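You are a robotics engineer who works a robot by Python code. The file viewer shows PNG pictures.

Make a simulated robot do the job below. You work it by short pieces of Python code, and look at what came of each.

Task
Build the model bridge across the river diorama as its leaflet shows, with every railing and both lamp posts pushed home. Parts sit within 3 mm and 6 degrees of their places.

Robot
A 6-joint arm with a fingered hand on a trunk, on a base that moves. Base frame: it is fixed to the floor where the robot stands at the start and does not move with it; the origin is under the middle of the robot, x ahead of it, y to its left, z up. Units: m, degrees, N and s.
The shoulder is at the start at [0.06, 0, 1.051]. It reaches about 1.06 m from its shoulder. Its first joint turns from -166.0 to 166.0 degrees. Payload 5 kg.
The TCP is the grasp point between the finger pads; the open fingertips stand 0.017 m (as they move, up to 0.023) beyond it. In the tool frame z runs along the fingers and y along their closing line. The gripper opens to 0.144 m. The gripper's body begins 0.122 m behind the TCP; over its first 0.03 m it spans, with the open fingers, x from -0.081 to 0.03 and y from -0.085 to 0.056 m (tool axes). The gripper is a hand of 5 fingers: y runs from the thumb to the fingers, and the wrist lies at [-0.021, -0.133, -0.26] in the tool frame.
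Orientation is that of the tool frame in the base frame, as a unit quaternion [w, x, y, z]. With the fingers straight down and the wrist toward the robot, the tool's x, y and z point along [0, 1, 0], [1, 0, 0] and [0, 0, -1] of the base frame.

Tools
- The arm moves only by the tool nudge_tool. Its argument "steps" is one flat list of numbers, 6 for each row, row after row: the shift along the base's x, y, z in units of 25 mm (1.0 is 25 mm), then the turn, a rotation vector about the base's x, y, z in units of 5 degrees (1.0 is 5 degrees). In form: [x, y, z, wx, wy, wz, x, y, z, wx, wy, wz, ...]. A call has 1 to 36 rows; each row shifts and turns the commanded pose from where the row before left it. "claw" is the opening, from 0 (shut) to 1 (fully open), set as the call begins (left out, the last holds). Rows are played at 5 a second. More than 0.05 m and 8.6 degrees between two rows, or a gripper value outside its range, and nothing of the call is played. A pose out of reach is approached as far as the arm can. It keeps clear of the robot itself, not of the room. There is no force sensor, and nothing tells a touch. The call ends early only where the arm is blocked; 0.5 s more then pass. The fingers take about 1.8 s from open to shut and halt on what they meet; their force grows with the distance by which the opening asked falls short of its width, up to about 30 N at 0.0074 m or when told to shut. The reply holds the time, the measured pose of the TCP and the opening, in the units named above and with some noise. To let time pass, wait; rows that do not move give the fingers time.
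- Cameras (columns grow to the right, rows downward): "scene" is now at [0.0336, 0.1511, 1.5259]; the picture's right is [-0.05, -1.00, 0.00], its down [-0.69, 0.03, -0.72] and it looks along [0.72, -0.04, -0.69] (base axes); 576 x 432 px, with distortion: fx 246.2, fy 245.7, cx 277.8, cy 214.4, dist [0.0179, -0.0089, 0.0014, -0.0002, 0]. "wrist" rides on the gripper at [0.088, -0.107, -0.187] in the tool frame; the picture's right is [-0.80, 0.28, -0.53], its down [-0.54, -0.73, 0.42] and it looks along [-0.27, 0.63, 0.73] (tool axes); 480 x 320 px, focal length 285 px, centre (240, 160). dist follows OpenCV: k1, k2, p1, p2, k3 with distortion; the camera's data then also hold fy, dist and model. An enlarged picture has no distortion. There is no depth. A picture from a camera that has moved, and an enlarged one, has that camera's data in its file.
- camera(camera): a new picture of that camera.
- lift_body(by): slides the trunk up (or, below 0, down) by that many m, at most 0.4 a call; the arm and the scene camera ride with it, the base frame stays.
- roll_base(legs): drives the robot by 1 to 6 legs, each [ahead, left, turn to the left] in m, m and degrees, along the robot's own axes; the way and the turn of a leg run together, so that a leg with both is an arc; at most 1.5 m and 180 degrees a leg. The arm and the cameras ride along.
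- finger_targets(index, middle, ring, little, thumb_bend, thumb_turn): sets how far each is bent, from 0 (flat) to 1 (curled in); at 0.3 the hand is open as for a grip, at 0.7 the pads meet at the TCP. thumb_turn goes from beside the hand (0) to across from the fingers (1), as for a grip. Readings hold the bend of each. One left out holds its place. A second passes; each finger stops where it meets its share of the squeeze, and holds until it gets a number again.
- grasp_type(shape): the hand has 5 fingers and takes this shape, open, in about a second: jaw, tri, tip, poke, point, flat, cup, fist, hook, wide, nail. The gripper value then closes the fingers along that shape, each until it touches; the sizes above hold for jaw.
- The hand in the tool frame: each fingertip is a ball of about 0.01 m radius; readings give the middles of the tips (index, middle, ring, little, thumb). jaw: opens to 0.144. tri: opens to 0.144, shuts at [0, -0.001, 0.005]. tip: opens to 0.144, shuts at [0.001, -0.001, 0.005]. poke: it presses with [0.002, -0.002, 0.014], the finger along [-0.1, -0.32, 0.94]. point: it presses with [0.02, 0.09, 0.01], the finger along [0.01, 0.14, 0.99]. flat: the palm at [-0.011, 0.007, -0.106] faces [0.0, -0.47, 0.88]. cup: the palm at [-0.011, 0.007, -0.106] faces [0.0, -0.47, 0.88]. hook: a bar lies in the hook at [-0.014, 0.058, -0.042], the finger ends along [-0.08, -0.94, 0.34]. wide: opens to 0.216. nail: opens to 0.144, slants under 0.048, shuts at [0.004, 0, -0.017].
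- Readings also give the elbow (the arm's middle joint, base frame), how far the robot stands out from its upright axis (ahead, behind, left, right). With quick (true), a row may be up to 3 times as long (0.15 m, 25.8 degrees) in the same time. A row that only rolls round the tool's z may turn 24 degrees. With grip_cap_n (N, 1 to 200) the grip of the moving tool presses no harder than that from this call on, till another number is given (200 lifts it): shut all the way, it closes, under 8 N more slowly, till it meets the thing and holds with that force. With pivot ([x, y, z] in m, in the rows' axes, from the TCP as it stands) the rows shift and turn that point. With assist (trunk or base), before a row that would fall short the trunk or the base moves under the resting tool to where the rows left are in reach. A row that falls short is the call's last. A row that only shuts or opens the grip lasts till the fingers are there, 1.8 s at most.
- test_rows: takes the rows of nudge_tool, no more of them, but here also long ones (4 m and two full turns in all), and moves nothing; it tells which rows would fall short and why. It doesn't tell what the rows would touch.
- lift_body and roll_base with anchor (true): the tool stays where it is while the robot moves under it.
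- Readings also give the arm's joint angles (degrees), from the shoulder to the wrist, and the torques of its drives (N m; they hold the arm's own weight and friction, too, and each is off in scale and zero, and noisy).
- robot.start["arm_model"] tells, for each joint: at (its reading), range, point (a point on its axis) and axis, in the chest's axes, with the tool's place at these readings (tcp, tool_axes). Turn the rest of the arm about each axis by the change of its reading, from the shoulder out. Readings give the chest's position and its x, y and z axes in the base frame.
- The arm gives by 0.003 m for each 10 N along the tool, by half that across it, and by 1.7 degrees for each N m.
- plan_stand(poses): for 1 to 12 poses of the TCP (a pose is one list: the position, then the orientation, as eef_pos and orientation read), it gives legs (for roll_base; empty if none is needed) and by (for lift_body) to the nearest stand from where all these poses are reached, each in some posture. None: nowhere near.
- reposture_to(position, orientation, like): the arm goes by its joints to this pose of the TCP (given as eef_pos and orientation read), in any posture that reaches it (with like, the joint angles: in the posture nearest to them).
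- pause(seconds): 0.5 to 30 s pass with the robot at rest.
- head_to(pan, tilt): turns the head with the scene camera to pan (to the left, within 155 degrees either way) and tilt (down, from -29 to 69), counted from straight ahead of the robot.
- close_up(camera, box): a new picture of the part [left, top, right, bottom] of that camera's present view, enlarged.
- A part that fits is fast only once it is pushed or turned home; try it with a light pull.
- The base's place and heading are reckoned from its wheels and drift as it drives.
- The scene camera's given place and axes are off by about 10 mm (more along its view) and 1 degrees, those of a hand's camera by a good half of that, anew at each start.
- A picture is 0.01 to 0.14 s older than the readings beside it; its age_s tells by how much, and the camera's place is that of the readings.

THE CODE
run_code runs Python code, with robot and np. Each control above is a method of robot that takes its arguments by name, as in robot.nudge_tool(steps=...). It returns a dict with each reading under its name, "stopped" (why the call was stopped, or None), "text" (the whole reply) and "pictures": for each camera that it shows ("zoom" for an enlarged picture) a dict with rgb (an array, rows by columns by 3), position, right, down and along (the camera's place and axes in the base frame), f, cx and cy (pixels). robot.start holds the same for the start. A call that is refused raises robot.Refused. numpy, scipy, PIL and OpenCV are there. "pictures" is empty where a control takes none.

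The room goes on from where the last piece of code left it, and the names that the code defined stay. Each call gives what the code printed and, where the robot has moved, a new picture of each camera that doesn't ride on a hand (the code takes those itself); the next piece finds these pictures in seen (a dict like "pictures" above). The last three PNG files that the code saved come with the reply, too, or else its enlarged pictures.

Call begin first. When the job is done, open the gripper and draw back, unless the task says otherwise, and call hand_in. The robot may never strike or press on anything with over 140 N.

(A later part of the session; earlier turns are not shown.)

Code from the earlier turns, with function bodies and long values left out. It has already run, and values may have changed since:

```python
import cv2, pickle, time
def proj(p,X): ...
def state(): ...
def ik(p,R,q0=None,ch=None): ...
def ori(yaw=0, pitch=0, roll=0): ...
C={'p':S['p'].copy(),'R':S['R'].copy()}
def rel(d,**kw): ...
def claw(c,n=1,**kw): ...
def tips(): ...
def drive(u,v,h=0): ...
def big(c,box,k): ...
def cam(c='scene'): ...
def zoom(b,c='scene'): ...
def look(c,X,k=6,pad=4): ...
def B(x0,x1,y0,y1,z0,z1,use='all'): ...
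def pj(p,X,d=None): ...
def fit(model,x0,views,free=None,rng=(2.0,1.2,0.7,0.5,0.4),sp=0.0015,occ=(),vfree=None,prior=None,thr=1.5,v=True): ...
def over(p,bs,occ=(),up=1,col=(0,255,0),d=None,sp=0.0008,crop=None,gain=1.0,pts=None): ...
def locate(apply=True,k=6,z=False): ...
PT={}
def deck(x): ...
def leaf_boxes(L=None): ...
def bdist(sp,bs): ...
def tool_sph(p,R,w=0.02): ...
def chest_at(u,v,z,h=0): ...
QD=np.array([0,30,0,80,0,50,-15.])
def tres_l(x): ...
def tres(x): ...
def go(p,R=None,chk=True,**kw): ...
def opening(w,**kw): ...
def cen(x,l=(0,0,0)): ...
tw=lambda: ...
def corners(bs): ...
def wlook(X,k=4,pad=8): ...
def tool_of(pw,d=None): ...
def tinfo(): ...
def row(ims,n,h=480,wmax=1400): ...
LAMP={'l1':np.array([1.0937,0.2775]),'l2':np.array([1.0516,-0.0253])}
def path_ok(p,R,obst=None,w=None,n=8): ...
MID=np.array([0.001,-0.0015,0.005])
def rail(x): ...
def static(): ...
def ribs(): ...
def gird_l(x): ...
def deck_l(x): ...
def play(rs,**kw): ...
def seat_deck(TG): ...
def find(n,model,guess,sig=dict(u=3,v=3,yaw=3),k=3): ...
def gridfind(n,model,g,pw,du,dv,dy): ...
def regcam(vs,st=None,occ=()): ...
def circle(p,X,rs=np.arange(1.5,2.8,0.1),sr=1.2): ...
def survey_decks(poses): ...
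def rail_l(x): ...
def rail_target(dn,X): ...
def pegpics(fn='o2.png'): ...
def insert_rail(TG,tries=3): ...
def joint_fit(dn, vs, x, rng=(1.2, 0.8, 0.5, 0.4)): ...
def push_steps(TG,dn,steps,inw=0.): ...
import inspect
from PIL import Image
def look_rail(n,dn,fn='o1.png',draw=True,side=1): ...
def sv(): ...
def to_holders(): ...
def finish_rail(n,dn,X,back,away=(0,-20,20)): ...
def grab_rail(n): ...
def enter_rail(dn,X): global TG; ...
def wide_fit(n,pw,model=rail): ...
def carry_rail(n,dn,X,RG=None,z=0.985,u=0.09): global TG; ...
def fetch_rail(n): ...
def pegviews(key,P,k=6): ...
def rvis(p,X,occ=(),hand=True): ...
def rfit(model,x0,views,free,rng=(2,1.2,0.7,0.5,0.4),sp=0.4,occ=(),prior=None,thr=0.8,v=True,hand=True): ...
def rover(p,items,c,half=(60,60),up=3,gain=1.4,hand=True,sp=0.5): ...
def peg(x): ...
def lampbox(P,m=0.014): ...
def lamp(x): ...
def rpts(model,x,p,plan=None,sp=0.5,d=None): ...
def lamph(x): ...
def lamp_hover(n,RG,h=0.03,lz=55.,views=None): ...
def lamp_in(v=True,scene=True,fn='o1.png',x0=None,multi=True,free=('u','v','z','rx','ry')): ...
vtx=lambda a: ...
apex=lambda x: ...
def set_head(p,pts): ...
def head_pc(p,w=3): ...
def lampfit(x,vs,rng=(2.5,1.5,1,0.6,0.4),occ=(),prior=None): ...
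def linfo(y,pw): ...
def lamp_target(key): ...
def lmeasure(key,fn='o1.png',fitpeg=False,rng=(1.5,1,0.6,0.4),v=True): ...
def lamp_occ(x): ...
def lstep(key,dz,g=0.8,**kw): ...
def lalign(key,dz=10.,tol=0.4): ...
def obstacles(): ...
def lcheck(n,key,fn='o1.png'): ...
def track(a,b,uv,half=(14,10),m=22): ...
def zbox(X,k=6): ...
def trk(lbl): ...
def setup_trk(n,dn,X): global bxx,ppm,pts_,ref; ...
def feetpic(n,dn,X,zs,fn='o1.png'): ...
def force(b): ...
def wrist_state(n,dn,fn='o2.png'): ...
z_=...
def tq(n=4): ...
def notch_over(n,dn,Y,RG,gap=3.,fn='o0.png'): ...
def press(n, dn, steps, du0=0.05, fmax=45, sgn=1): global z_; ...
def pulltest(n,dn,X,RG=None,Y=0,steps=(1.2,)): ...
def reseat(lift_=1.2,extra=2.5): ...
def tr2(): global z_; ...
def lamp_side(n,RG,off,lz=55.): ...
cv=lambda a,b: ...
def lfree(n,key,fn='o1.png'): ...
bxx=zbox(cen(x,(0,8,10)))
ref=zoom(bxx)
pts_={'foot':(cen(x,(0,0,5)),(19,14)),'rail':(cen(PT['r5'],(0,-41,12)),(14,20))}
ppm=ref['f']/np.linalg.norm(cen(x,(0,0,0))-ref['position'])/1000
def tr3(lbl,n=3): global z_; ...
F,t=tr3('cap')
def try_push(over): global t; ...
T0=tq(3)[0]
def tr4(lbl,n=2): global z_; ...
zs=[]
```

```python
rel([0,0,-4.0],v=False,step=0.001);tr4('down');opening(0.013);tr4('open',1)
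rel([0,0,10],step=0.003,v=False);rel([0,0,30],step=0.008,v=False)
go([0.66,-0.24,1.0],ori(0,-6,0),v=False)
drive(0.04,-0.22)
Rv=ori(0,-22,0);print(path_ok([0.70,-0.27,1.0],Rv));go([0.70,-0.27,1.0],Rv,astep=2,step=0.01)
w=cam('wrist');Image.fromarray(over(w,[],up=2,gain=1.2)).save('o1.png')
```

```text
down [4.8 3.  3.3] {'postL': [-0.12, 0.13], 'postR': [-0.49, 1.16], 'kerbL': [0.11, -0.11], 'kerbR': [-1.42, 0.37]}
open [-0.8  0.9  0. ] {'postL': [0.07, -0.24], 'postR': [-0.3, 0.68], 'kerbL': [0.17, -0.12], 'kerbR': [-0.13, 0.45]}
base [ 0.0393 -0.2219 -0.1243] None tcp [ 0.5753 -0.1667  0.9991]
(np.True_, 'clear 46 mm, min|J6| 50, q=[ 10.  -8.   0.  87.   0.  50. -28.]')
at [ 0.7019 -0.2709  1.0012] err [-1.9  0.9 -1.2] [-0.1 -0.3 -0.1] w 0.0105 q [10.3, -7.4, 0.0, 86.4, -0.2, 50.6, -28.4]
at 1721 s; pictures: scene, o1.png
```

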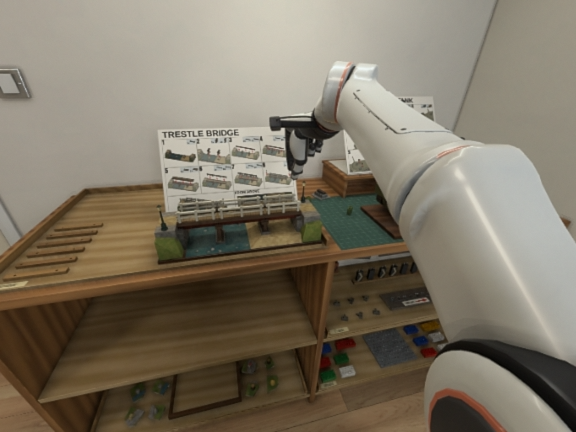

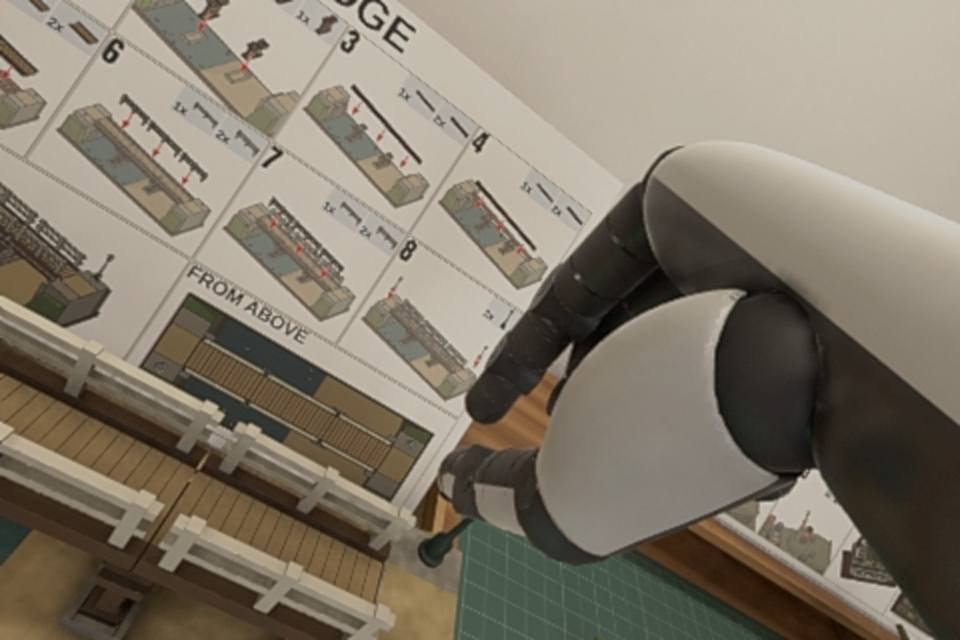

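```python
def leafcrop(y0,y1,z0,z1,res=0.12):
    # leaflet coordinates in mm: y to the right from the middle, z up from the middle
    b=leaf_boxes()[0];P0=b['c']-b['R'][:,0]*0.002;ey=-b['R'][:,1];ez=b['R'][:,2]
    cs=np.array([P0+a/1000*ey+c/1000*ez for a in(y0,y1) for c in(z0,z1)]);w=cam('wrist');u=proj(w,cs);z=big('wrist',[*(u.min(0)-2),*(u.max(0)+2)],6)
    gy=np.arange(y0,y1,res)/1000;gz=np.arange(z1,z0,-res)/1000
    X=P0+gy[None,:,None]*ey+gz[:,None,None]*ez;uv=pj(z,X.reshape(-1,3)).reshape(len(gz),len(gy),2).astype(np.float32)
    im=cv2.remap(z['rgb'],uv[...,0],uv[...,1],cv2.INTER_CUBIC).astype(np.float32);return np.clip((im/np.percentile(im,97))**0.75*255,0,255).astype(np.uint8)
Image.fromarray(leafcrop(-2,205,35,125,0.14)).save('o0.png')
Image.fromarray(leafcrop(-102,105,-50,40,0.14)).save('o1.png')
Image.fromarray(leafcrop(0,205,-135,-60,0.14)).save('o2.png')
```

```text
at 1721 s; pictures: o0.png, o1.png, o2.png
```

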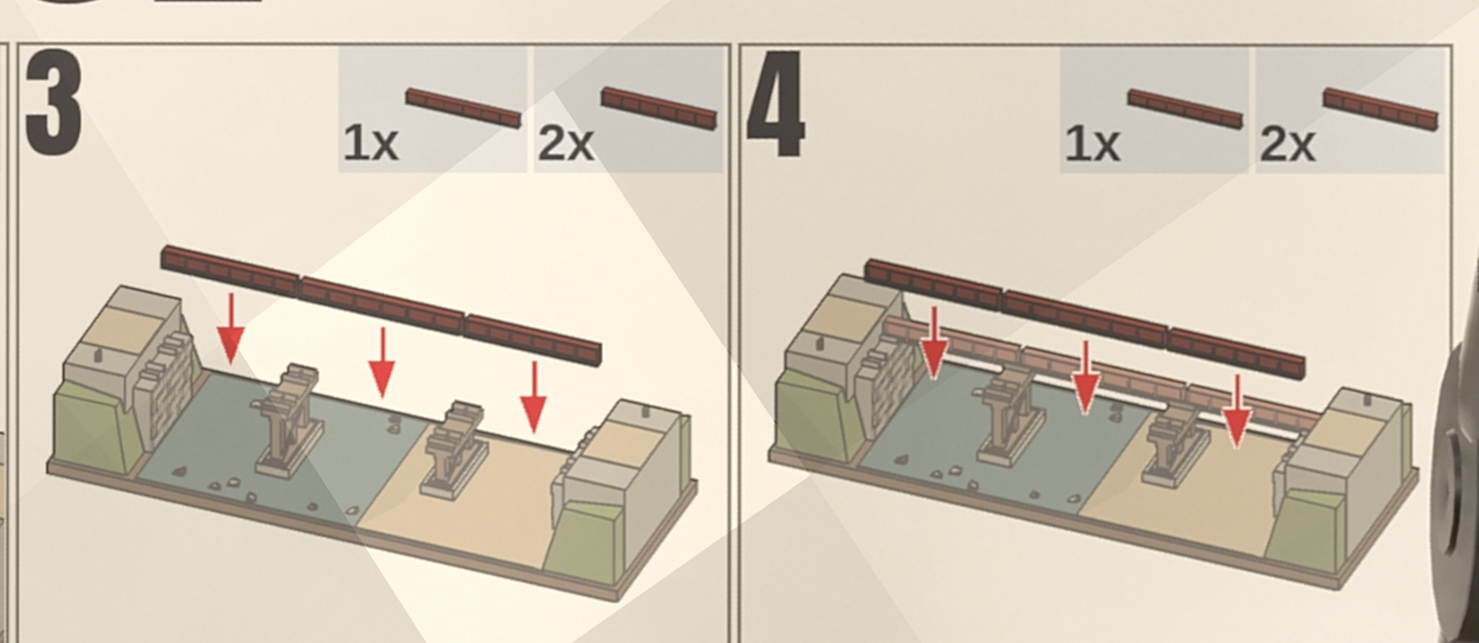

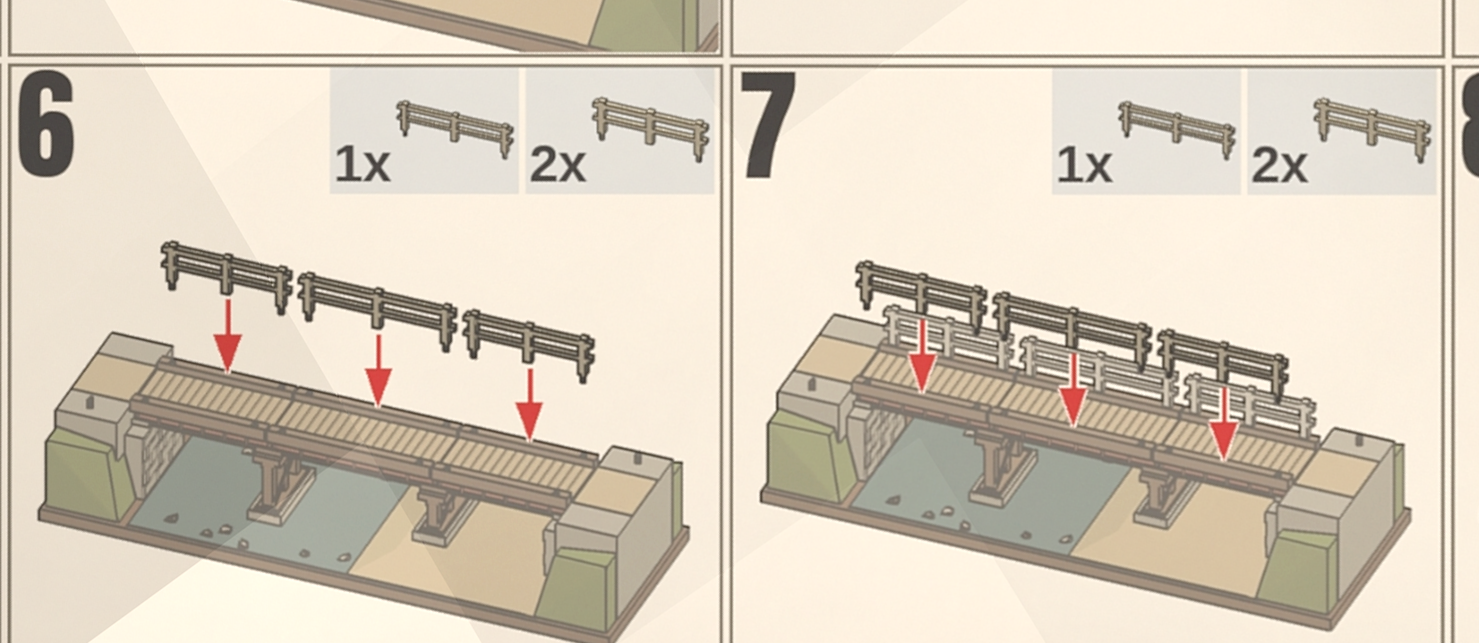

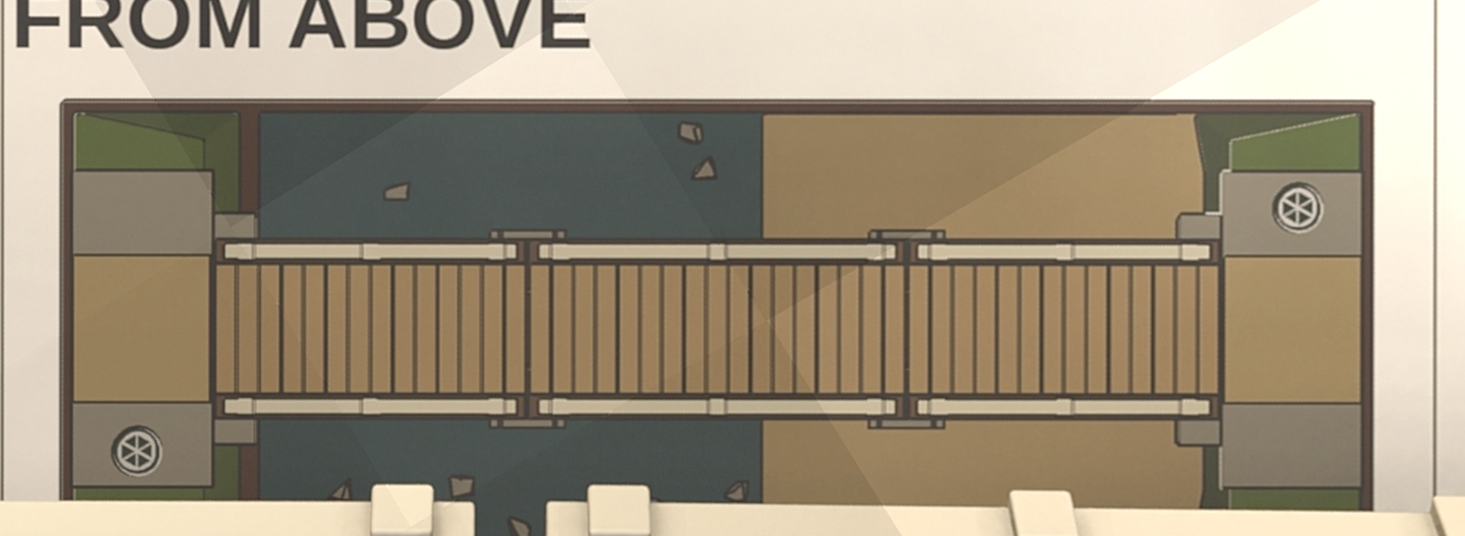

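```python
RG=ori(-2,-3,0)
go([0.66,-0.236,1.0],RG,astep=2,step=0.01,v=False)
drive(0.09,-0.236);go([0.66,-0.236,0.975],RG,v=False);locate()
opening(0.030);state();print(tinfo()[:2])
def over_deck(dn,Y=-15,X=-6,gap=4.,fn='o0.png'):
    ti=tips()[0];P=cen(PT[dn],(X,Y,9.7))
    for g_ in (45,25,12,gap):
        if g_==45: go(P+[0,0,0.010+g_/1000]-RG@ti,RG,step=0.008,v=False)
        else: rel(e+[0,0,g_-gl],v=False,step=0.003)
        cs=corners(deck(PT[dn]));pw=wlook(cs,4);ps=look('scene',np.r_[cs+[0,0.04,0.06],cs-[0,0.04,0.02]]);regcam([pw,ps]);p_,R_=tool_of(pw)
        e=(P+[0,0,0.010+g_/1000]-p_-R_@ti)*1000;gl=g_;print(g_,'err',e.round(1),round(fit.q,2))
    row([over(pw,static(),gain=1.4,pts=tips()[[0,4]]@R_.T+p_),ps['rgb']],fn,430)
over_deck('dA')
```

```text
base [ 0.0876 -0.2356 -0.1648] None tcp [ 0.7094 -0.2498  1.0008]
{'u': '689.35±0.15', 'v': '-123.30±0.06', 'yaw': '-0.07±0.06'} n 582 inl 0.89
([0.1, 24.3, 6.3], [-0.6, -25.9, 4.4])
45 err [ 0.8 -0.5  0. ] 0.73
25 err [ 0.5  0.3 -0.1] 0.71
12 err [-0.4  0.3  0.7] 0.7
4.0 err [ 0.  -1.  -0.6] 0.7
at 1736 s; pictures: scene, o0.png
```

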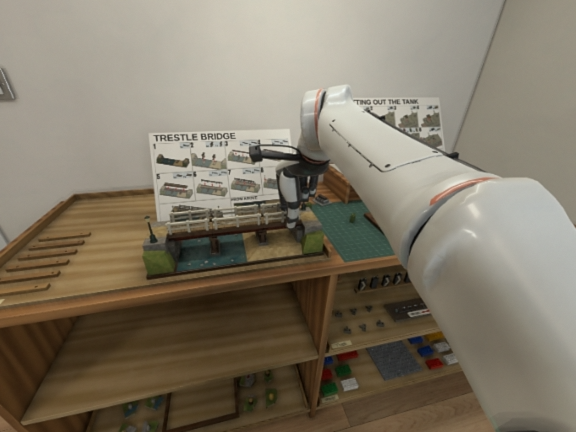

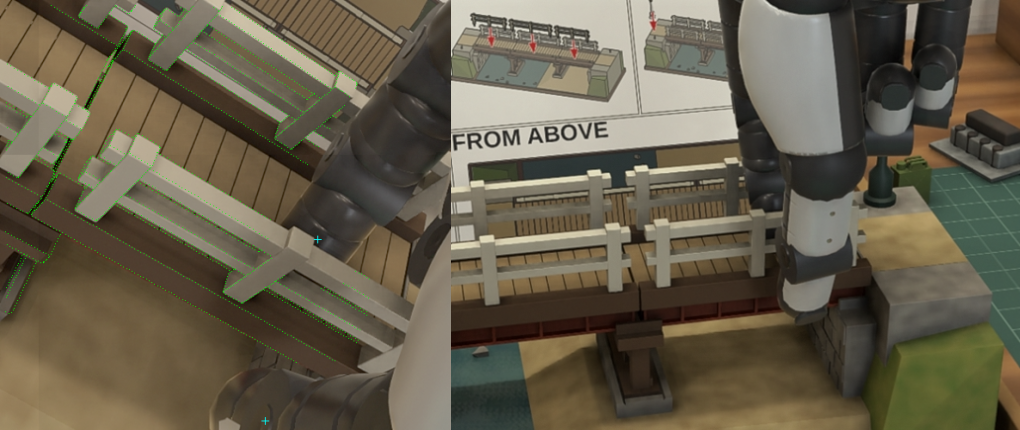

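```python
T0=tq(3)[0];setup_trk('r5','dA',-25.35);del pts_['postR']
for dz in (3.5,1.5,1.5,1.5):
    rel([0,0,-dz],v=False,step=0.0015);F,t=tr4('press')
    if F[1]>7.5: break
print(tinfo()[:2])
tot=C['p'].copy()
rel([0,0,8],v=False,step=0.002);tr4('off',1);rel([0,0,45],v=False,step=0.006)
```

```text
press [1.7 1.4 1.2] {'postL': [-0.1, 0.11], 'kerbL': [-0.09, 0.03], 'kerbR': [0.02, 0.11]}
press [5.8 4.9 2.6] {'postL': [-0.1, 0.11], 'kerbL': [-0.08, 0.04], 'kerbR': [0.01, 0.09]}
press [8.2 6.2 4.5] {'postL': [0.15, 0.11], 'kerbL': [0.13, 0.02], 'kerbR': [0.29, 0.12]}
press [12.4  9.4  8. ] {'postL': [-0.1, 0.02], 'kerbL': [-0.07, 0.01], 'kerbR': [0.22, 0.11]}
([0.0, 25.3, 6.6], [-0.6, -25.9, 4.4])
off [-0.7 -1.1 -0.1] {'postL': [0.02, -0.02], 'kerbL': [0.01, 0.01], 'kerbR': [0.23, 0.03]}
at 1747 s; pictures: scene, 5280_zoom.png, 5284_zoom.png, 5287_zoom.png
```

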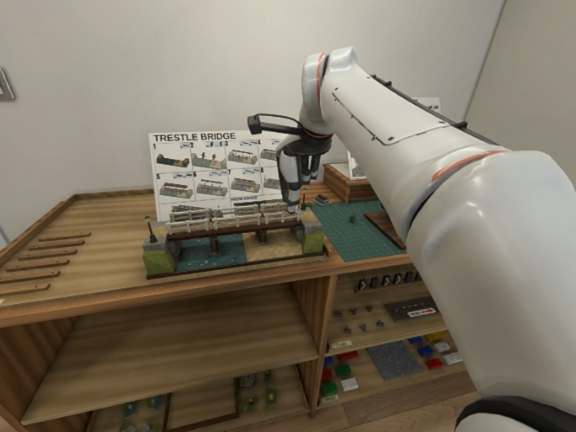

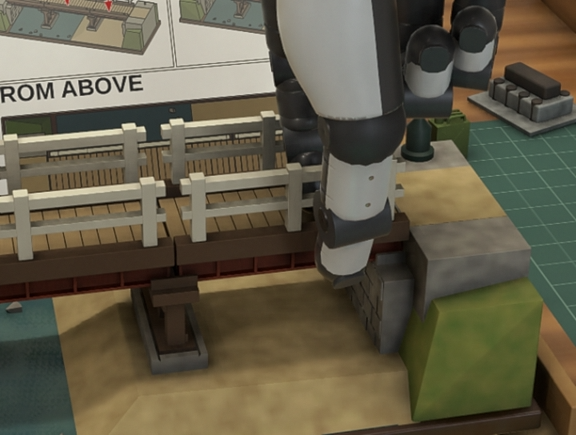

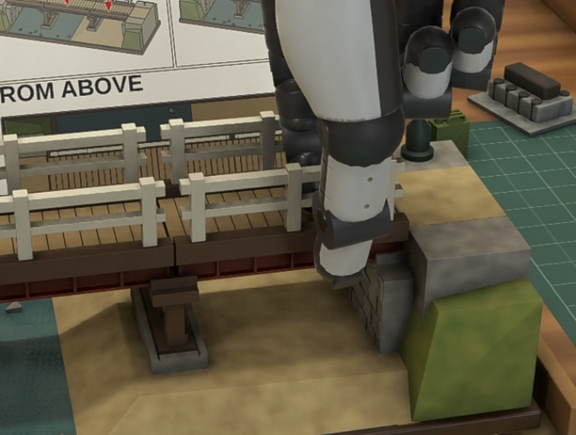

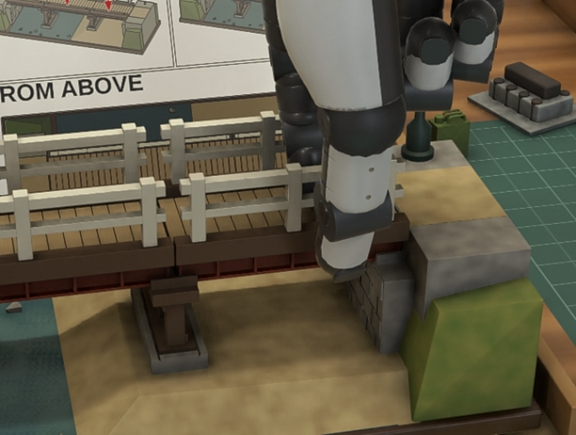

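```python
pulltest('r5','dA',-25.35,steps=());T0=tq(2)[0];zs=[]
F,t=tr4('shut',1);h=(t['postL'][1]+t['postR'][1])/2
rel([0,0,-h-2.0],v=False,step=0.001);tr4('press');zs.append(z_)
rel([0,0,3.8],v=False,step=0.001);tr4('pull');zs.append(z_)
rel([0,0,-1.8],v=False,step=0.001);rel([3,0,0.3],v=False,step=0.001);tr4('inward');zs.append(z_)
rel([-3,0,-0.3],v=False,step=0.001);tr4('back');zs.append(z_)
feetpic('r5','dA',-25.35,zs)
```

```text
hover r5 {'u': 0.61, 'v': -0.43, 'z': 0.0, 'yaw': 0.77, 'ry': 0.0, 'rx': 0.0} 0.9
open {'postL': [0.01, -0.01], 'postR': [-0.0, 0.0], 'kerbL': [0.0, 0.07], 'kerbR': [-0.02, -0.02]} [-20.83, -16.4, -2.68] ([0.3, 17.3, 5.0], [-0.5, -18.0, 3.8])
shut {'postL': [-0.63, 2.2], 'postR': [-0.62, 1.95], 'kerbL': [-0.01, 0.43], 'kerbR': [-0.38, 0.52]} [-20.94, -16.6, -2.68] ([2.0, 10.2, 5.6], [0.9, -11.9, 4.5])
shut [-0.4 -0.6  0.1] {'postL': [-0.6, 2.18], 'postR': [-0.58, 1.96], 'kerbL': [-0.01, 0.06], 'kerbR': [-0.44, 0.05]}
press [5.2 3.3 3.3] {'postL': [-1.17, 0.46], 'postR': [-1.19, 0.49], 'kerbL': [-0.42, 0.52], 'kerbR': [-0.54, 0.05]}
pull [-1.   0.4 -0.1] {'postL': [-0.91, 2.75], 'postR': [-0.93, 2.03], 'kerbL': [-0.26, 0.37], 'kerbR': [-0.66, 0.06]}
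inward [ 1.3  1.1 -1.4] {'postL': [-1.53, 2.03], 'postR': [-1.62, 1.78], 'kerbL': [-0.37, 0.6], 'kerbR': [-0.9, 0.12]}
back [2.4 0.8 0.9] {'postL': [-0.86, 0.97], 'postR': [-0.86, 0.81], 'kerbL': [-0.15, 0.2], 'kerbR': [-0.57, 0.1]}
at 1764 s; pictures: scene, o0.png, o1.png
```

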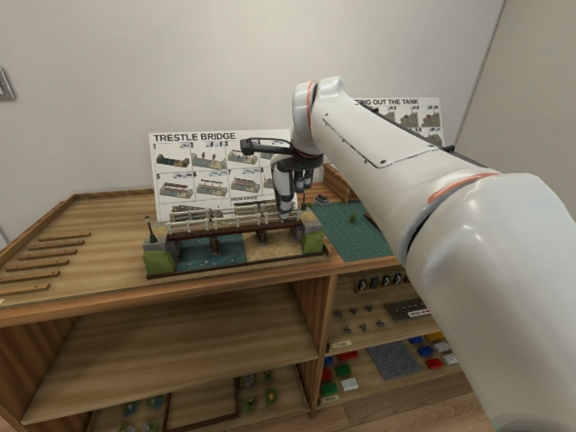

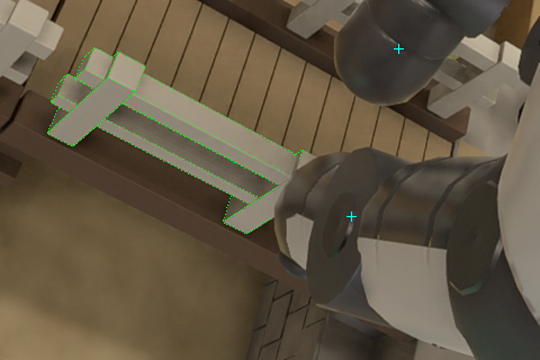

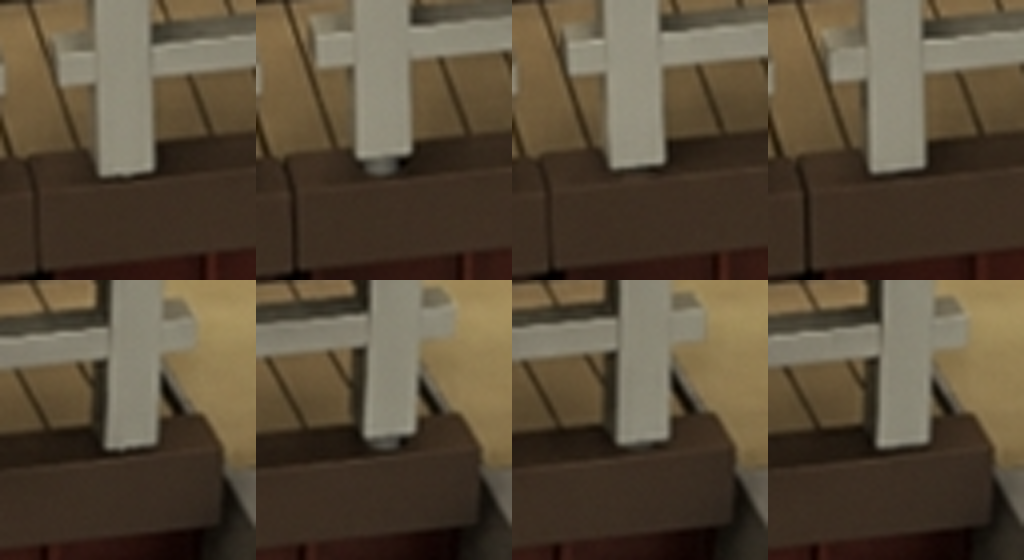

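```python
rel([0,0,-2.5],v=False,step=0.001);tr4('down');opening(0.013);tr4('open',1)
rel([0,0,10],step=0.003,v=False);rel([0,0,30],step=0.008,v=False)
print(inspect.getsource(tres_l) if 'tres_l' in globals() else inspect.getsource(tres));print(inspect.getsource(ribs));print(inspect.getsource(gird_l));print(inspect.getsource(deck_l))
ps=look('scene',corners(tres(PT['tA'])+tres(PT['tB'])),6,pad=8);Image.fromarray(over(ps,[],up=2,gain=1.5)).save('o1.png')
```

```text
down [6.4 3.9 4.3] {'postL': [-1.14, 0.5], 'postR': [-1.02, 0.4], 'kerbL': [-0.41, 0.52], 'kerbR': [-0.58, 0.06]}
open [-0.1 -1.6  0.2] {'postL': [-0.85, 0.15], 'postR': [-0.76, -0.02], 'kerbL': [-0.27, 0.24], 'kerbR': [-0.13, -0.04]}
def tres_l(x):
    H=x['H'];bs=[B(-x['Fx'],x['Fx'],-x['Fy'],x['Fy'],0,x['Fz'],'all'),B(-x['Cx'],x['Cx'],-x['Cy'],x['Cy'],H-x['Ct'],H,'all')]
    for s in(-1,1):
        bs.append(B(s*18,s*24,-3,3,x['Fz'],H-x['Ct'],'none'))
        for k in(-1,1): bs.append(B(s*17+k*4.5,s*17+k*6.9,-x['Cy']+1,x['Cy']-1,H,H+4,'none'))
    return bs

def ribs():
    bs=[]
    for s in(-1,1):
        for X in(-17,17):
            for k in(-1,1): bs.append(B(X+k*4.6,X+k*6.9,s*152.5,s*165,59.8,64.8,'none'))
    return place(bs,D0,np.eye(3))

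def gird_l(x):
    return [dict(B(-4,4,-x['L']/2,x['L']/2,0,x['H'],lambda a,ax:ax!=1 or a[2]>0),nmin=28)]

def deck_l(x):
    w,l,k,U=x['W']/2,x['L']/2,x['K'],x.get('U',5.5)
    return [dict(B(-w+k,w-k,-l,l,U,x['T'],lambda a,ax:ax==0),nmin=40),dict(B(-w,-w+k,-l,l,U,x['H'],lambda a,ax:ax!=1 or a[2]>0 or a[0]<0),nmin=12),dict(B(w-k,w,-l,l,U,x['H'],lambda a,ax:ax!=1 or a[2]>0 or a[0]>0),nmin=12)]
at 1770 s; pictures: scene, o1.png
```

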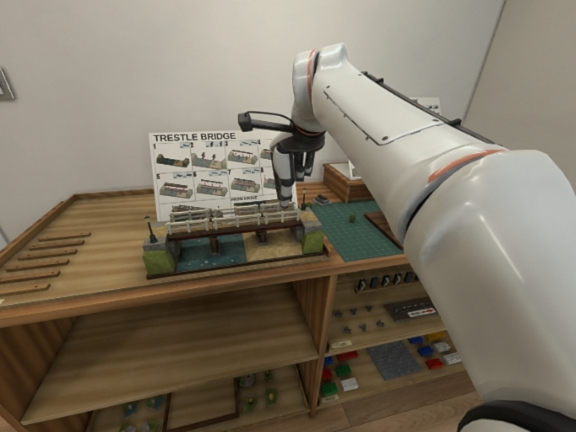

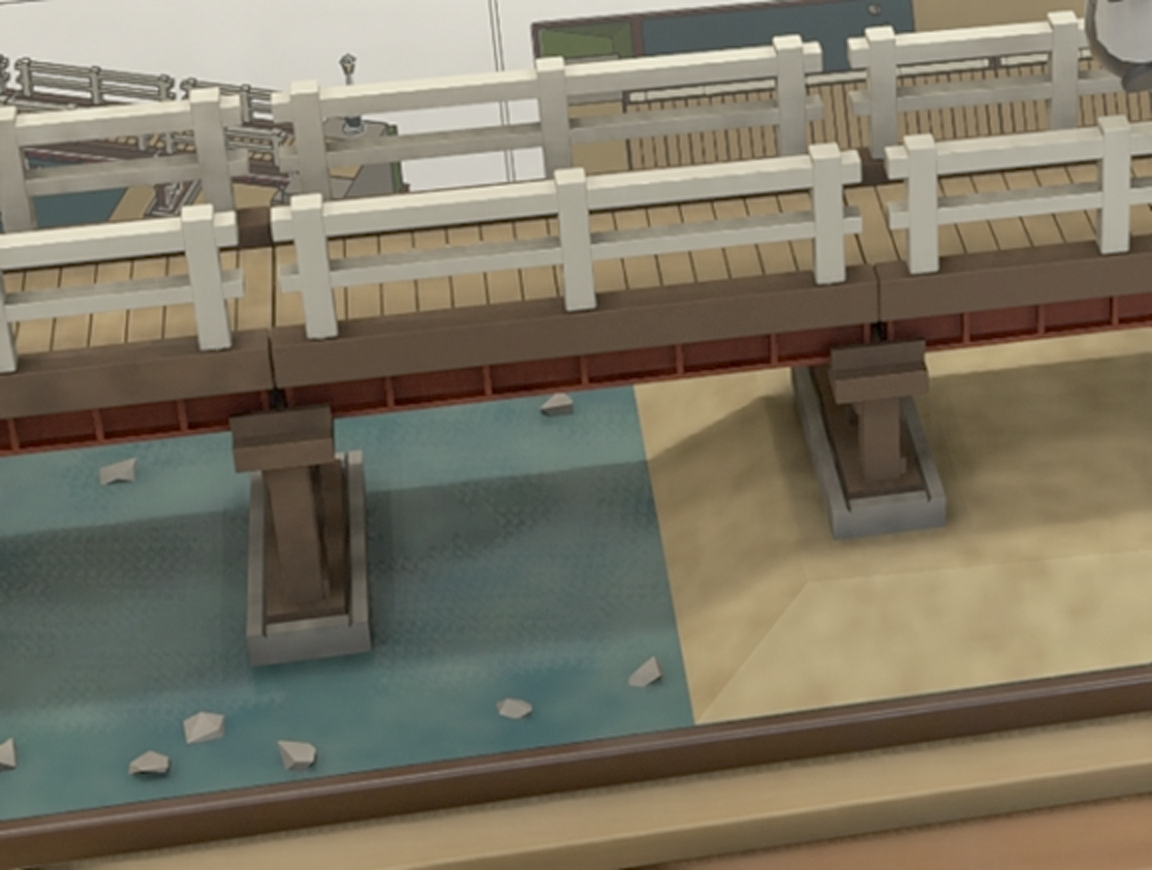

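```python
refit_all=None
def setup_trk(n,dn,X):
    global bxx,ref,pts_,ppm
    y=PT[dn];s=PT[n]['Sp']/2;L=y['L']/2;bxx=zbox(cen(y,(X,0,20)));ref=zoom(bxx);regcam([ref])
    pts_={'postL':(cen(y,(X,s,40)),(10,11)),'postR':(cen(y,(X,-s,40)),(10,11)),'kerbL':(cen(y,(-29.25,L,10)),(9,9)),'kerbR':(cen(y,(-29.25,-L,10)),(9,9))}
    ppm=ref['f']/np.linalg.norm(cen(y,(X,0,15))-ref['position'])/1000
go([0.70,-0.19,0.985],ori(-2,-5,0),step=0.01,v=False)
pulltest('r2','dA',25.35,Y=41,steps=(1.2,))
Image.fromarray(np.array(Image.open('o1.png'))).save('o2.png')
r_=wlook(corners(rail(PT['r2'])),4);Image.fromarray(over(r_,[],gain=1.4)).save('o0.png')
```

```text
hover r2 {'u': -0.46, 'v': 1.02, 'z': 0.0, 'yaw': -0.67, 'ry': 0.0, 'rx': 0.0} 0.86
open {'postL': [0.01, -0.01], 'postR': [0.0, -0.0], 'kerbL': [0.0, -0.04], 'kerbR': [0.02, 0.02]} [-25.05, -16.43, -2.66] ([1.6, 15.7, 6.0], [0.5, -18.1, 4.6])
shut {'postL': [-1.12, 4.16], 'postR': [-1.0, 1.58], 'kerbL': [-0.06, 0.14], 'kerbR': [-0.03, 0.06]} [-25.35, -17.13, -2.73] ([2.5, 11.2, 6.2], [-0.8, -12.5, 3.9])
+1.2 {'postL': [-1.84, 5.31], 'postR': [-1.33, 3.34], 'kerbL': [-0.16, -0.02], 'kerbR': [-0.05, 0.08]} [-24.73, -17.08, -2.66] ([2.5, 11.2, 6.2], [-0.8, -12.5, 3.9])
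at 1779 s; pictures: scene, o1.png, o2.png, o0.png
```

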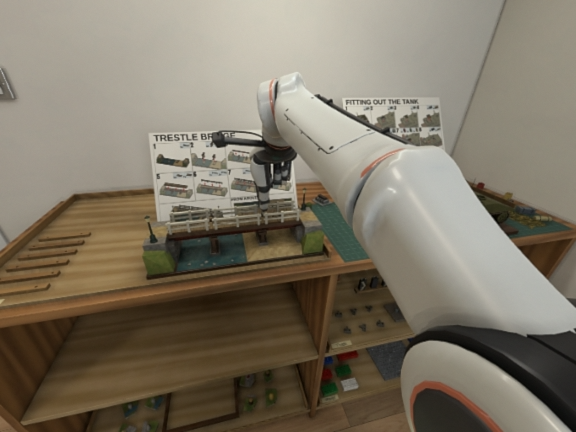

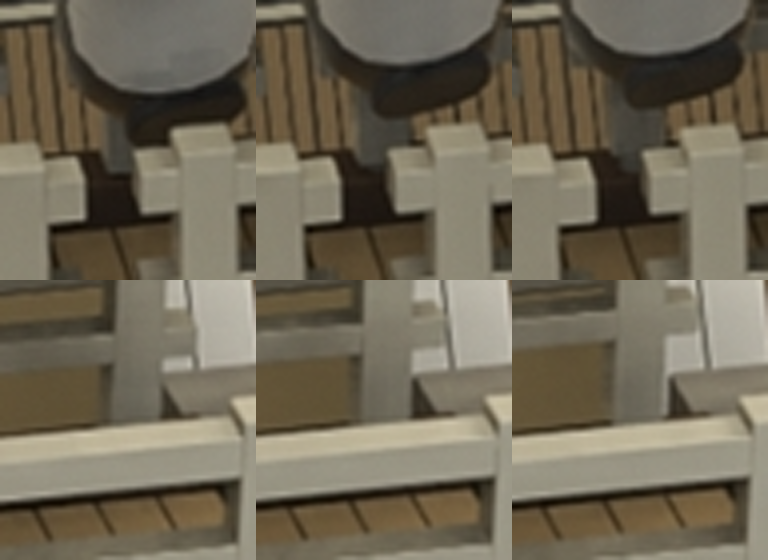

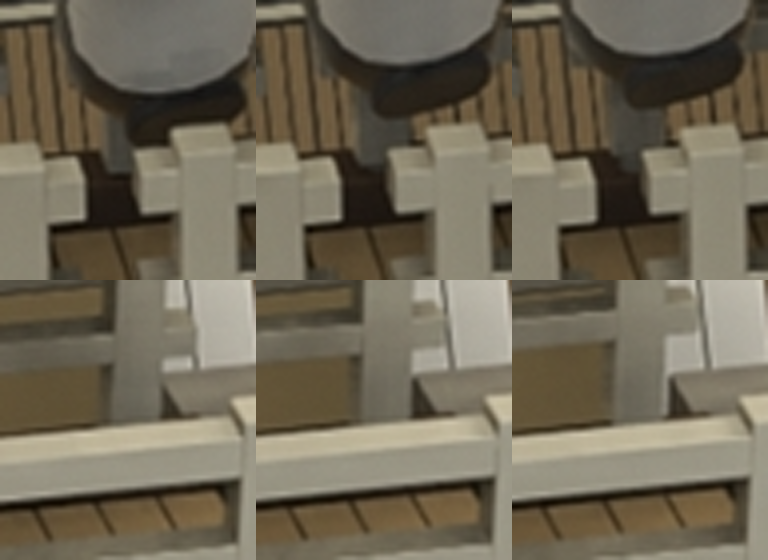

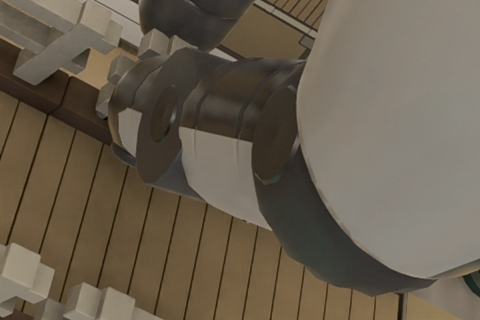

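```python
T0=tq(2)[0]
for d in ([-0.8,0,-2.5],[-0.4,0,-1.5],[-0.3,0,-1.3]):
    rel(d,v=False,step=0.001);F,t=tr4('down')
    if F[1]>3: break
opening(0.013);tr4('open',1);rel([0,0,10],step=0.003,v=False);rel([0,0,25],step=0.008,v=False);tr4('clear',1)
go([0.70,-0.123,0.975],ori(-2,-5,0),step=0.01,v=False)
pulltest('r1','dL',25.35,steps=(1.2,))
```

```text
down [2.6 0.4 1.1] {'postL': [-2.13, 2.19], 'postR': [-1.41, 0.71], 'kerbL': [-0.41, 0.4], 'kerbR': [-0.31, 0.77]}
down [5.4 2.9 3.7] {'postL': [-1.53, 1.56], 'postR': [-1.23, 0.41], 'kerbL': [-0.35, 0.08], 'kerbR': [-0.28, 0.72]}
down [6.  4.3 5.3] {'postL': [-2.4, 0.67], 'postR': [-1.53, 0.62], 'kerbL': [-0.51, 0.1], 'kerbR': [-0.38, 0.6]}
open [-0.8  0.1  0.6] {'postL': [-0.35, -5.38], 'postR': [-1.16, 0.15], 'kerbL': [-0.49, -0.17], 'kerbR': [-0.06, 0.01]}
clear [-2.4  3.1  0.2] {'postL': [-3.42, 7.78], 'postR': [-1.18, 0.11], 'kerbL': [-0.49, -0.16], 'kerbR': [-0.06, 0.02]}
hover r1 {'u': -0.62, 'v': 0.47, 'z': 0.0, 'yaw': -0.03, 'ry': 0.0, 'rx': 0.0} 0.82
open {'postL': [-0.02, 0.02], 'postR': [0.0, 0.01], 'kerbL': [0.0, -0.02], 'kerbR': [0.01, -0.08]} [-26.48, -16.27, -2.84] ([1.2, 16.2, 5.9], [0.7, -17.7, 4.0])
shut {'postL': [-0.07, 0.25], 'postR': [-0.02, 0.31], 'kerbL': [0.04, 0.03], 'kerbR': [-0.03, -0.01]} [-26.06, -16.25, -2.83] ([1.7, 10.9, 7.1], [0.1, -12.7, 4.1])
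+1.2 {'postL': [-0.79, 4.21], 'postR': [-0.15, 2.01], 'kerbL': [0.07, 0.0], 'kerbR': [-0.03, 0.03]} [-26.1, -16.11, -2.82] ([1.7, 10.9, 7.1], [0.1, -12.7, 4.1])
at 1799 s; pictures: scene, o0.png, o1.png
```

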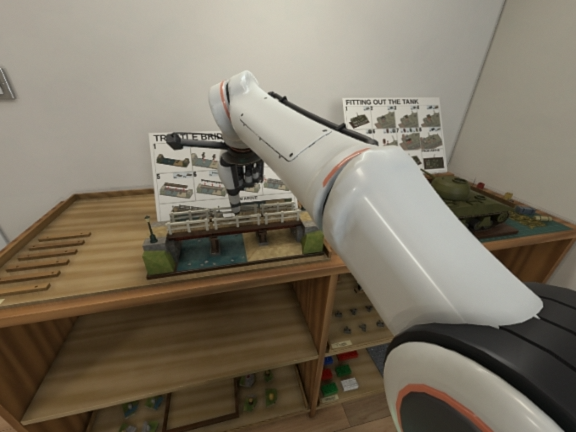

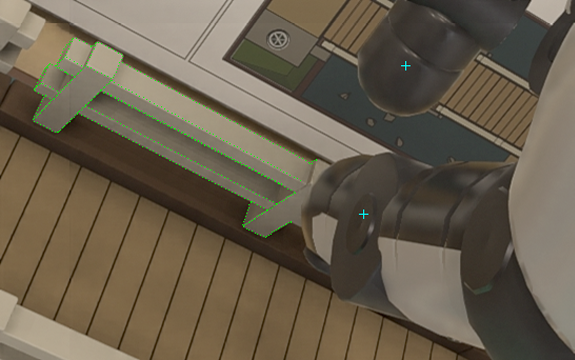

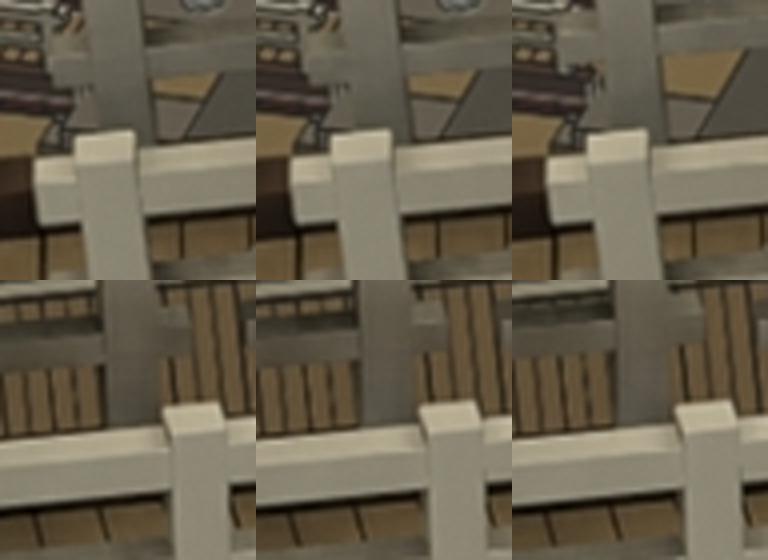

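```python
T0=tq(2)[0]
for d in ([-0.3,0,-2.5],[-0.4,0,-1.5],[-0.3,0,-1.3]):
    rel(d,v=False,step=0.001);F,t=tr4('down')
    if F[1]>3: break
opening(0.013);tr4('open',1);rel([0,0,10],step=0.003,v=False);rel([0,0,35],step=0.008,v=False);tr4('clear',1)
BR=[B(659.4,718,-288,42,884,924.5),B(668,710,-288,42,870,885),B(590,1120,-340,438,700,810.5),B(570,600,-400,480,700,812),B(612,766,-340,95,810,820)]
P=cen(PT['tB'],(19,0,28));print(P)
for o in [(-90,0,30),(-90,0,35),(-90,0,40),(-90,0,45),(-90,-5,40),(-90,5,40)]:
    R=ori(*o);p=P-R@MID;ts=tool_sph(p,R,0.02)
    print(o,'clear',[round(bdist(ts,[b])*1000) for b in BR],round(bdist(ts,obstacles())*1000))
    for b_ in [(0.05,-0.12,0.72),(0.0,-0.12,0.72),(0.0,-0.2,0.72),(0.0,-0.05,0.85)]:
        q0=QD.copy();q0[4]=-70;q0[6]=100;q,e=ik(p,R,q0,chest_at(*b_));print('    ',b_,q.round(0),round(e,2))
```

```text
down [ 1.4 -0.  -0.2] {'postL': [-0.57, 0.49], 'postR': [-0.33, 0.24], 'kerbL': [0.04, 0.02], 'kerbR': [-0.04, 0.01]}
down [5.5 3.3 3.6] {'postL': [-0.11, 0.11], 'postR': [-0.19, 0.0], 'kerbL': [0.07, -0.0], 'kerbR': [0.0, 0.06]}
open [0.7 1.8 0.1] {'postL': [-0.1, 0.06], 'postR': [-0.13, -0.02], 'kerbL': [0.06, -0.12], 'kerbR': [0.1, -0.07]}
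clear [-1.1  1.9  0.1] {'postL': [-0.1, 0.11], 'postR': [-0.24, 0.06], 'kerbL': [0.04, -0.13], 'kerbR': [0.11, -0.07]}
[ 0.67   -0.0606  0.8479]
(-90, 0, 30) clear [-10, -5, 26, 35, 17] 36
     (0.05, -0.12, 0.72) [-25.  -0.   0.  97. -75.  95. 104.] 0.0
     (0.0, -0.12, 0.72) [-23.   7.   0.  88. -74.  94. 102.] 0.0
     (0.0, -0.2, 0.72) [-31.  14.   0.  80. -78. 103. 102.] 0.0
     (0.0, -0.05, 0.85) [-15.   7.   0. 107. -71.  71. 120.] 0.0
(-90, 0, 35) clear [-6, -2, 26, 28, 16] 35
     (0.05, -0.12, 0.72) [-26.  -3.   0. 101. -77.  91. 112.] 0.0
     (0.0, -0.12, 0.72) [-23.   5.   0.  93. -76.  89. 110.] 0.0
     (0.0, -0.2, 0.72) [-32.  11.   0.  86. -79.  98. 111.] 0.0
     (0.0, -0.05, 0.85) [-15.   5.   0. 111. -75.  67. 129.] 0.0
(-90, 0, 40) clear [-3, 0, 22, 20, 16] 36
     (0.05, -0.12, 0.72) [-27.  -5.   0. 106. -79.  87. 120.] 0.0
     (0.0, -0.12, 0.72) [-24.   2.   0.  98. -78.  84. 119.] 0.0
     (0.0, -0.2, 0.72) [-33.   9.   0.  91. -81.  93. 119.] 0.0
     (0.0, -0.05, 0.85) [-16.   4.   0. 115. -80.  64. 138.] 0.0
(-90, 0, 45) clear [0, 2, 15, 12, 14] 37
     (0.05, -0.12, 0.72) [-28.  -7.   0. 110. -82.  83. 128.] 0.0
     (0.0, -0.12, 0.72) [-25.   0.   0. 103. -81.  80. 127.] 0.0
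     (0.0, -0.2, 0.72) [-34.   7.   0.  95. -84.  90. 127.] 0.0
     (0.0, -0.05, 0.85) [-17.   3.   0. 119. -85.  61. 148.] 0.0
(-90, -5, 40) clear [-3, -1, 24, 22, 16] 31
     (0.05, -0.12, 0.72) [-29.  -3.   0. 106. -84.  90. 119.] 0.0
     (0.0, -0.12, 0.72) [-26.   4.   0.  98. -83.  87. 118.] 0.0
     (0.0, -0.2, 0.72) [-34.  10.   0.  91. -87.  97. 118.] 0.0
     (0.0, -0.05, 0.85) [-18.   5.   0. 115. -85.  68. 139.] 0.0
(-90, 5, 40) clear [-2, 0, 20, 18, 15] 41
     (0.05, -0.12, 0.72) [-25.  -6.   0. 106. -73.  83. 120.] 0.0
     (0.0, -0.12, 0.72) [-22.   1.   0.  98. -72.  81. 118.] 0.0
     (0.0, -0.2, 0.72) [-31.   7.   0.  91. -76.  90. 120.] 0.0
     (0.0, -0.05, 0.85) [-14.   2.   0. 115. -73.  59. 137.] 0.0
at 1808 s; pictures: scene, 5403_zoom.png, 5406_zoom.png, 5410_zoom.png
```

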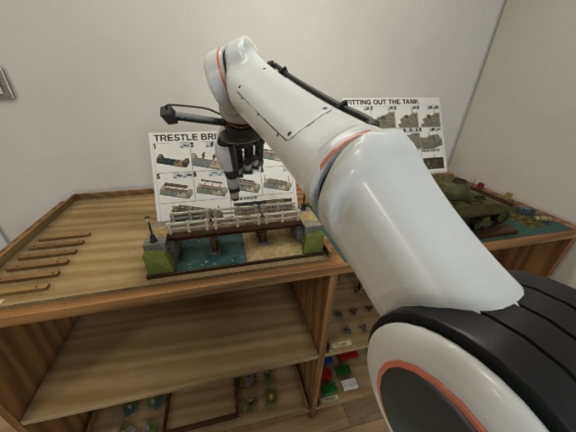

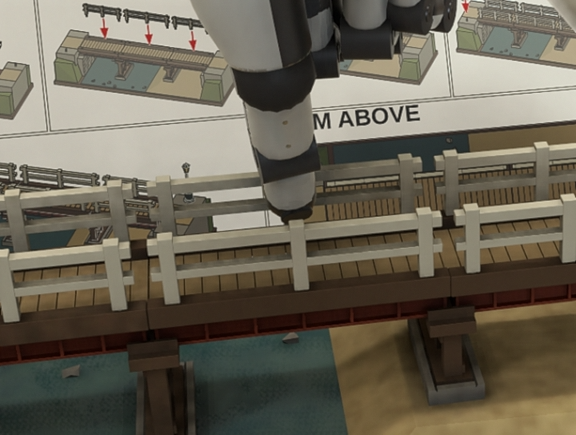

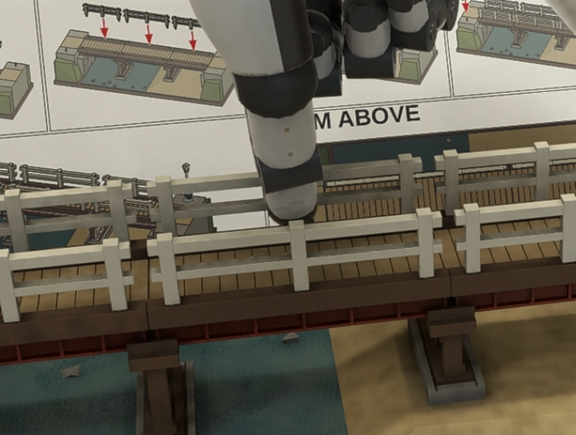

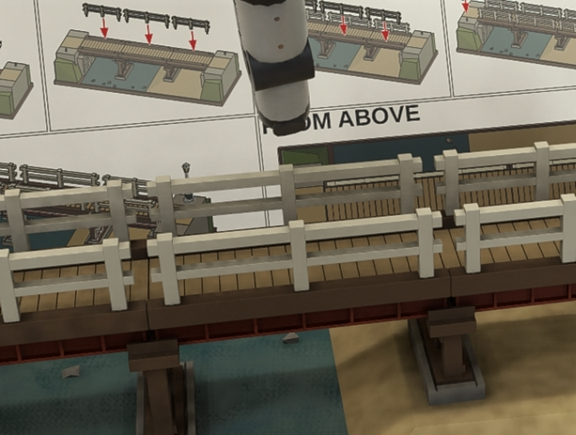

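```python
def setup_trk(n,dn,X):
    global bxx,ref,pts_,ppm
    y=PT[dn];s=PT[n]['Sp']/2;L=y['L']/2;bxx=zbox(cen(y,(X,0,20)));ref=zoom(bxx);regcam([ref]);zz=21 if X<0 else 40
    pts_={'postL':(cen(y,(X-3,s,zz)),(10,9)),'postR':(cen(y,(X-3,-s,zz)),(10,9)),'midP':(cen(y,(X-3,0,zz+6 if X<0 else zz)),(10,11)),'kerbL':(cen(y,(-29.25,L,10)),(9,9)),'kerbR':(cen(y,(-29.25,-L,10)),(9,9))}
    ppm=ref['f']/np.linalg.norm(cen(y,(X,0,15))-ref['position'])/1000
go([0.665,-0.195,0.975],ori(-2,-5,0),step=0.01,v=False)
pulltest('r5','dA',-25.35,Y=41,steps=());T0=tq(2)[0];zs=[]
F,t=tr4('shut',1)
for i in range(4):
    rel([-0.2,0,-1.3],v=False,step=0.001);F,t=tr4('press');n_=i+1
    if F[1]>3.5: break
zs.append(z_)
for i in range(3):
    rel([0,0,1.5],v=False,step=0.001);F,t=tr4('up');zs.append(z_)
feetpic('r5','dA',-25.35,zs)
```

```text
hover r5 {'u': 0.46, 'v': 0.69, 'z': 0.0, 'yaw': 0.13, 'ry': 0.0, 'rx': 0.0} 0.87
open {'postL': [0.01, 0.02], 'postR': [-0.0, 0.06], 'midP': [-0.0, -0.0], 'kerbL': [0.0, -0.05], 'kerbR': [0.02, 0.02]} [-21.54, -16.0, -2.85] ([1.1, 15.2, 5.7], [-0.5, -16.9, 4.4])
shut {'postL': [-0.31, 2.32], 'postR': [-0.2, 0.49], 'midP': [-0.2, 0.8], 'kerbL': [0.01, 0.24], 'kerbR': [-0.01, 0.07]} [-20.45, -16.71, -2.71] ([2.1, 9.1, 6.4], [-0.1, -13.3, 4.0])
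shut [-0.4  0.2  0. ] {'postL': [-0.04, 2.06], 'postR': [-0.12, 0.43], 'midP': [-0.07, 0.67], 'kerbL': [0.01, 0.15], 'kerbR': [-0.01, 0.05]}
press [4.  2.  1.9] {'postL': [-0.45, 1.14], 'postR': [-0.42, 0.63], 'midP': [-0.48, 0.52], 'kerbL': [-0.21, 0.08], 'kerbR': [-0.1, -0.05]}
press [6.8 4.5 3.8] {'postL': [-0.62, 0.29], 'postR': [-0.46, 0.59], 'midP': [-0.48, 0.27], 'kerbL': [-0.33, 0.07], 'kerbR': [-0.14, -0.12]}
up [3.9 2.9 2.1] {'postL': [-0.6, 0.83], 'postR': [-0.51, 1.1], 'midP': [-0.63, 0.75], 'kerbL': [-0.32, 0.06], 'kerbR': [-0.1, -0.05]}
up [ 0.8  1.4 -0.4] {'postL': [-0.33, 1.83], 'postR': [-0.29, 0.5], 'midP': [-0.34, 0.42], 'kerbL': [-0.17, 0.1], 'kerbR': [-0.04, 0.06]}
up [ 0.2 -0.8 -0.3] {'postL': [-0.25, 3.39], 'postR': [-0.35, 0.82], 'midP': [-0.23, 1.49], 'kerbL': [-0.27, 0.2], 'kerbR': [-0.05, 0.06]}
at 1826 s; pictures: scene, o0.png, o1.png
```

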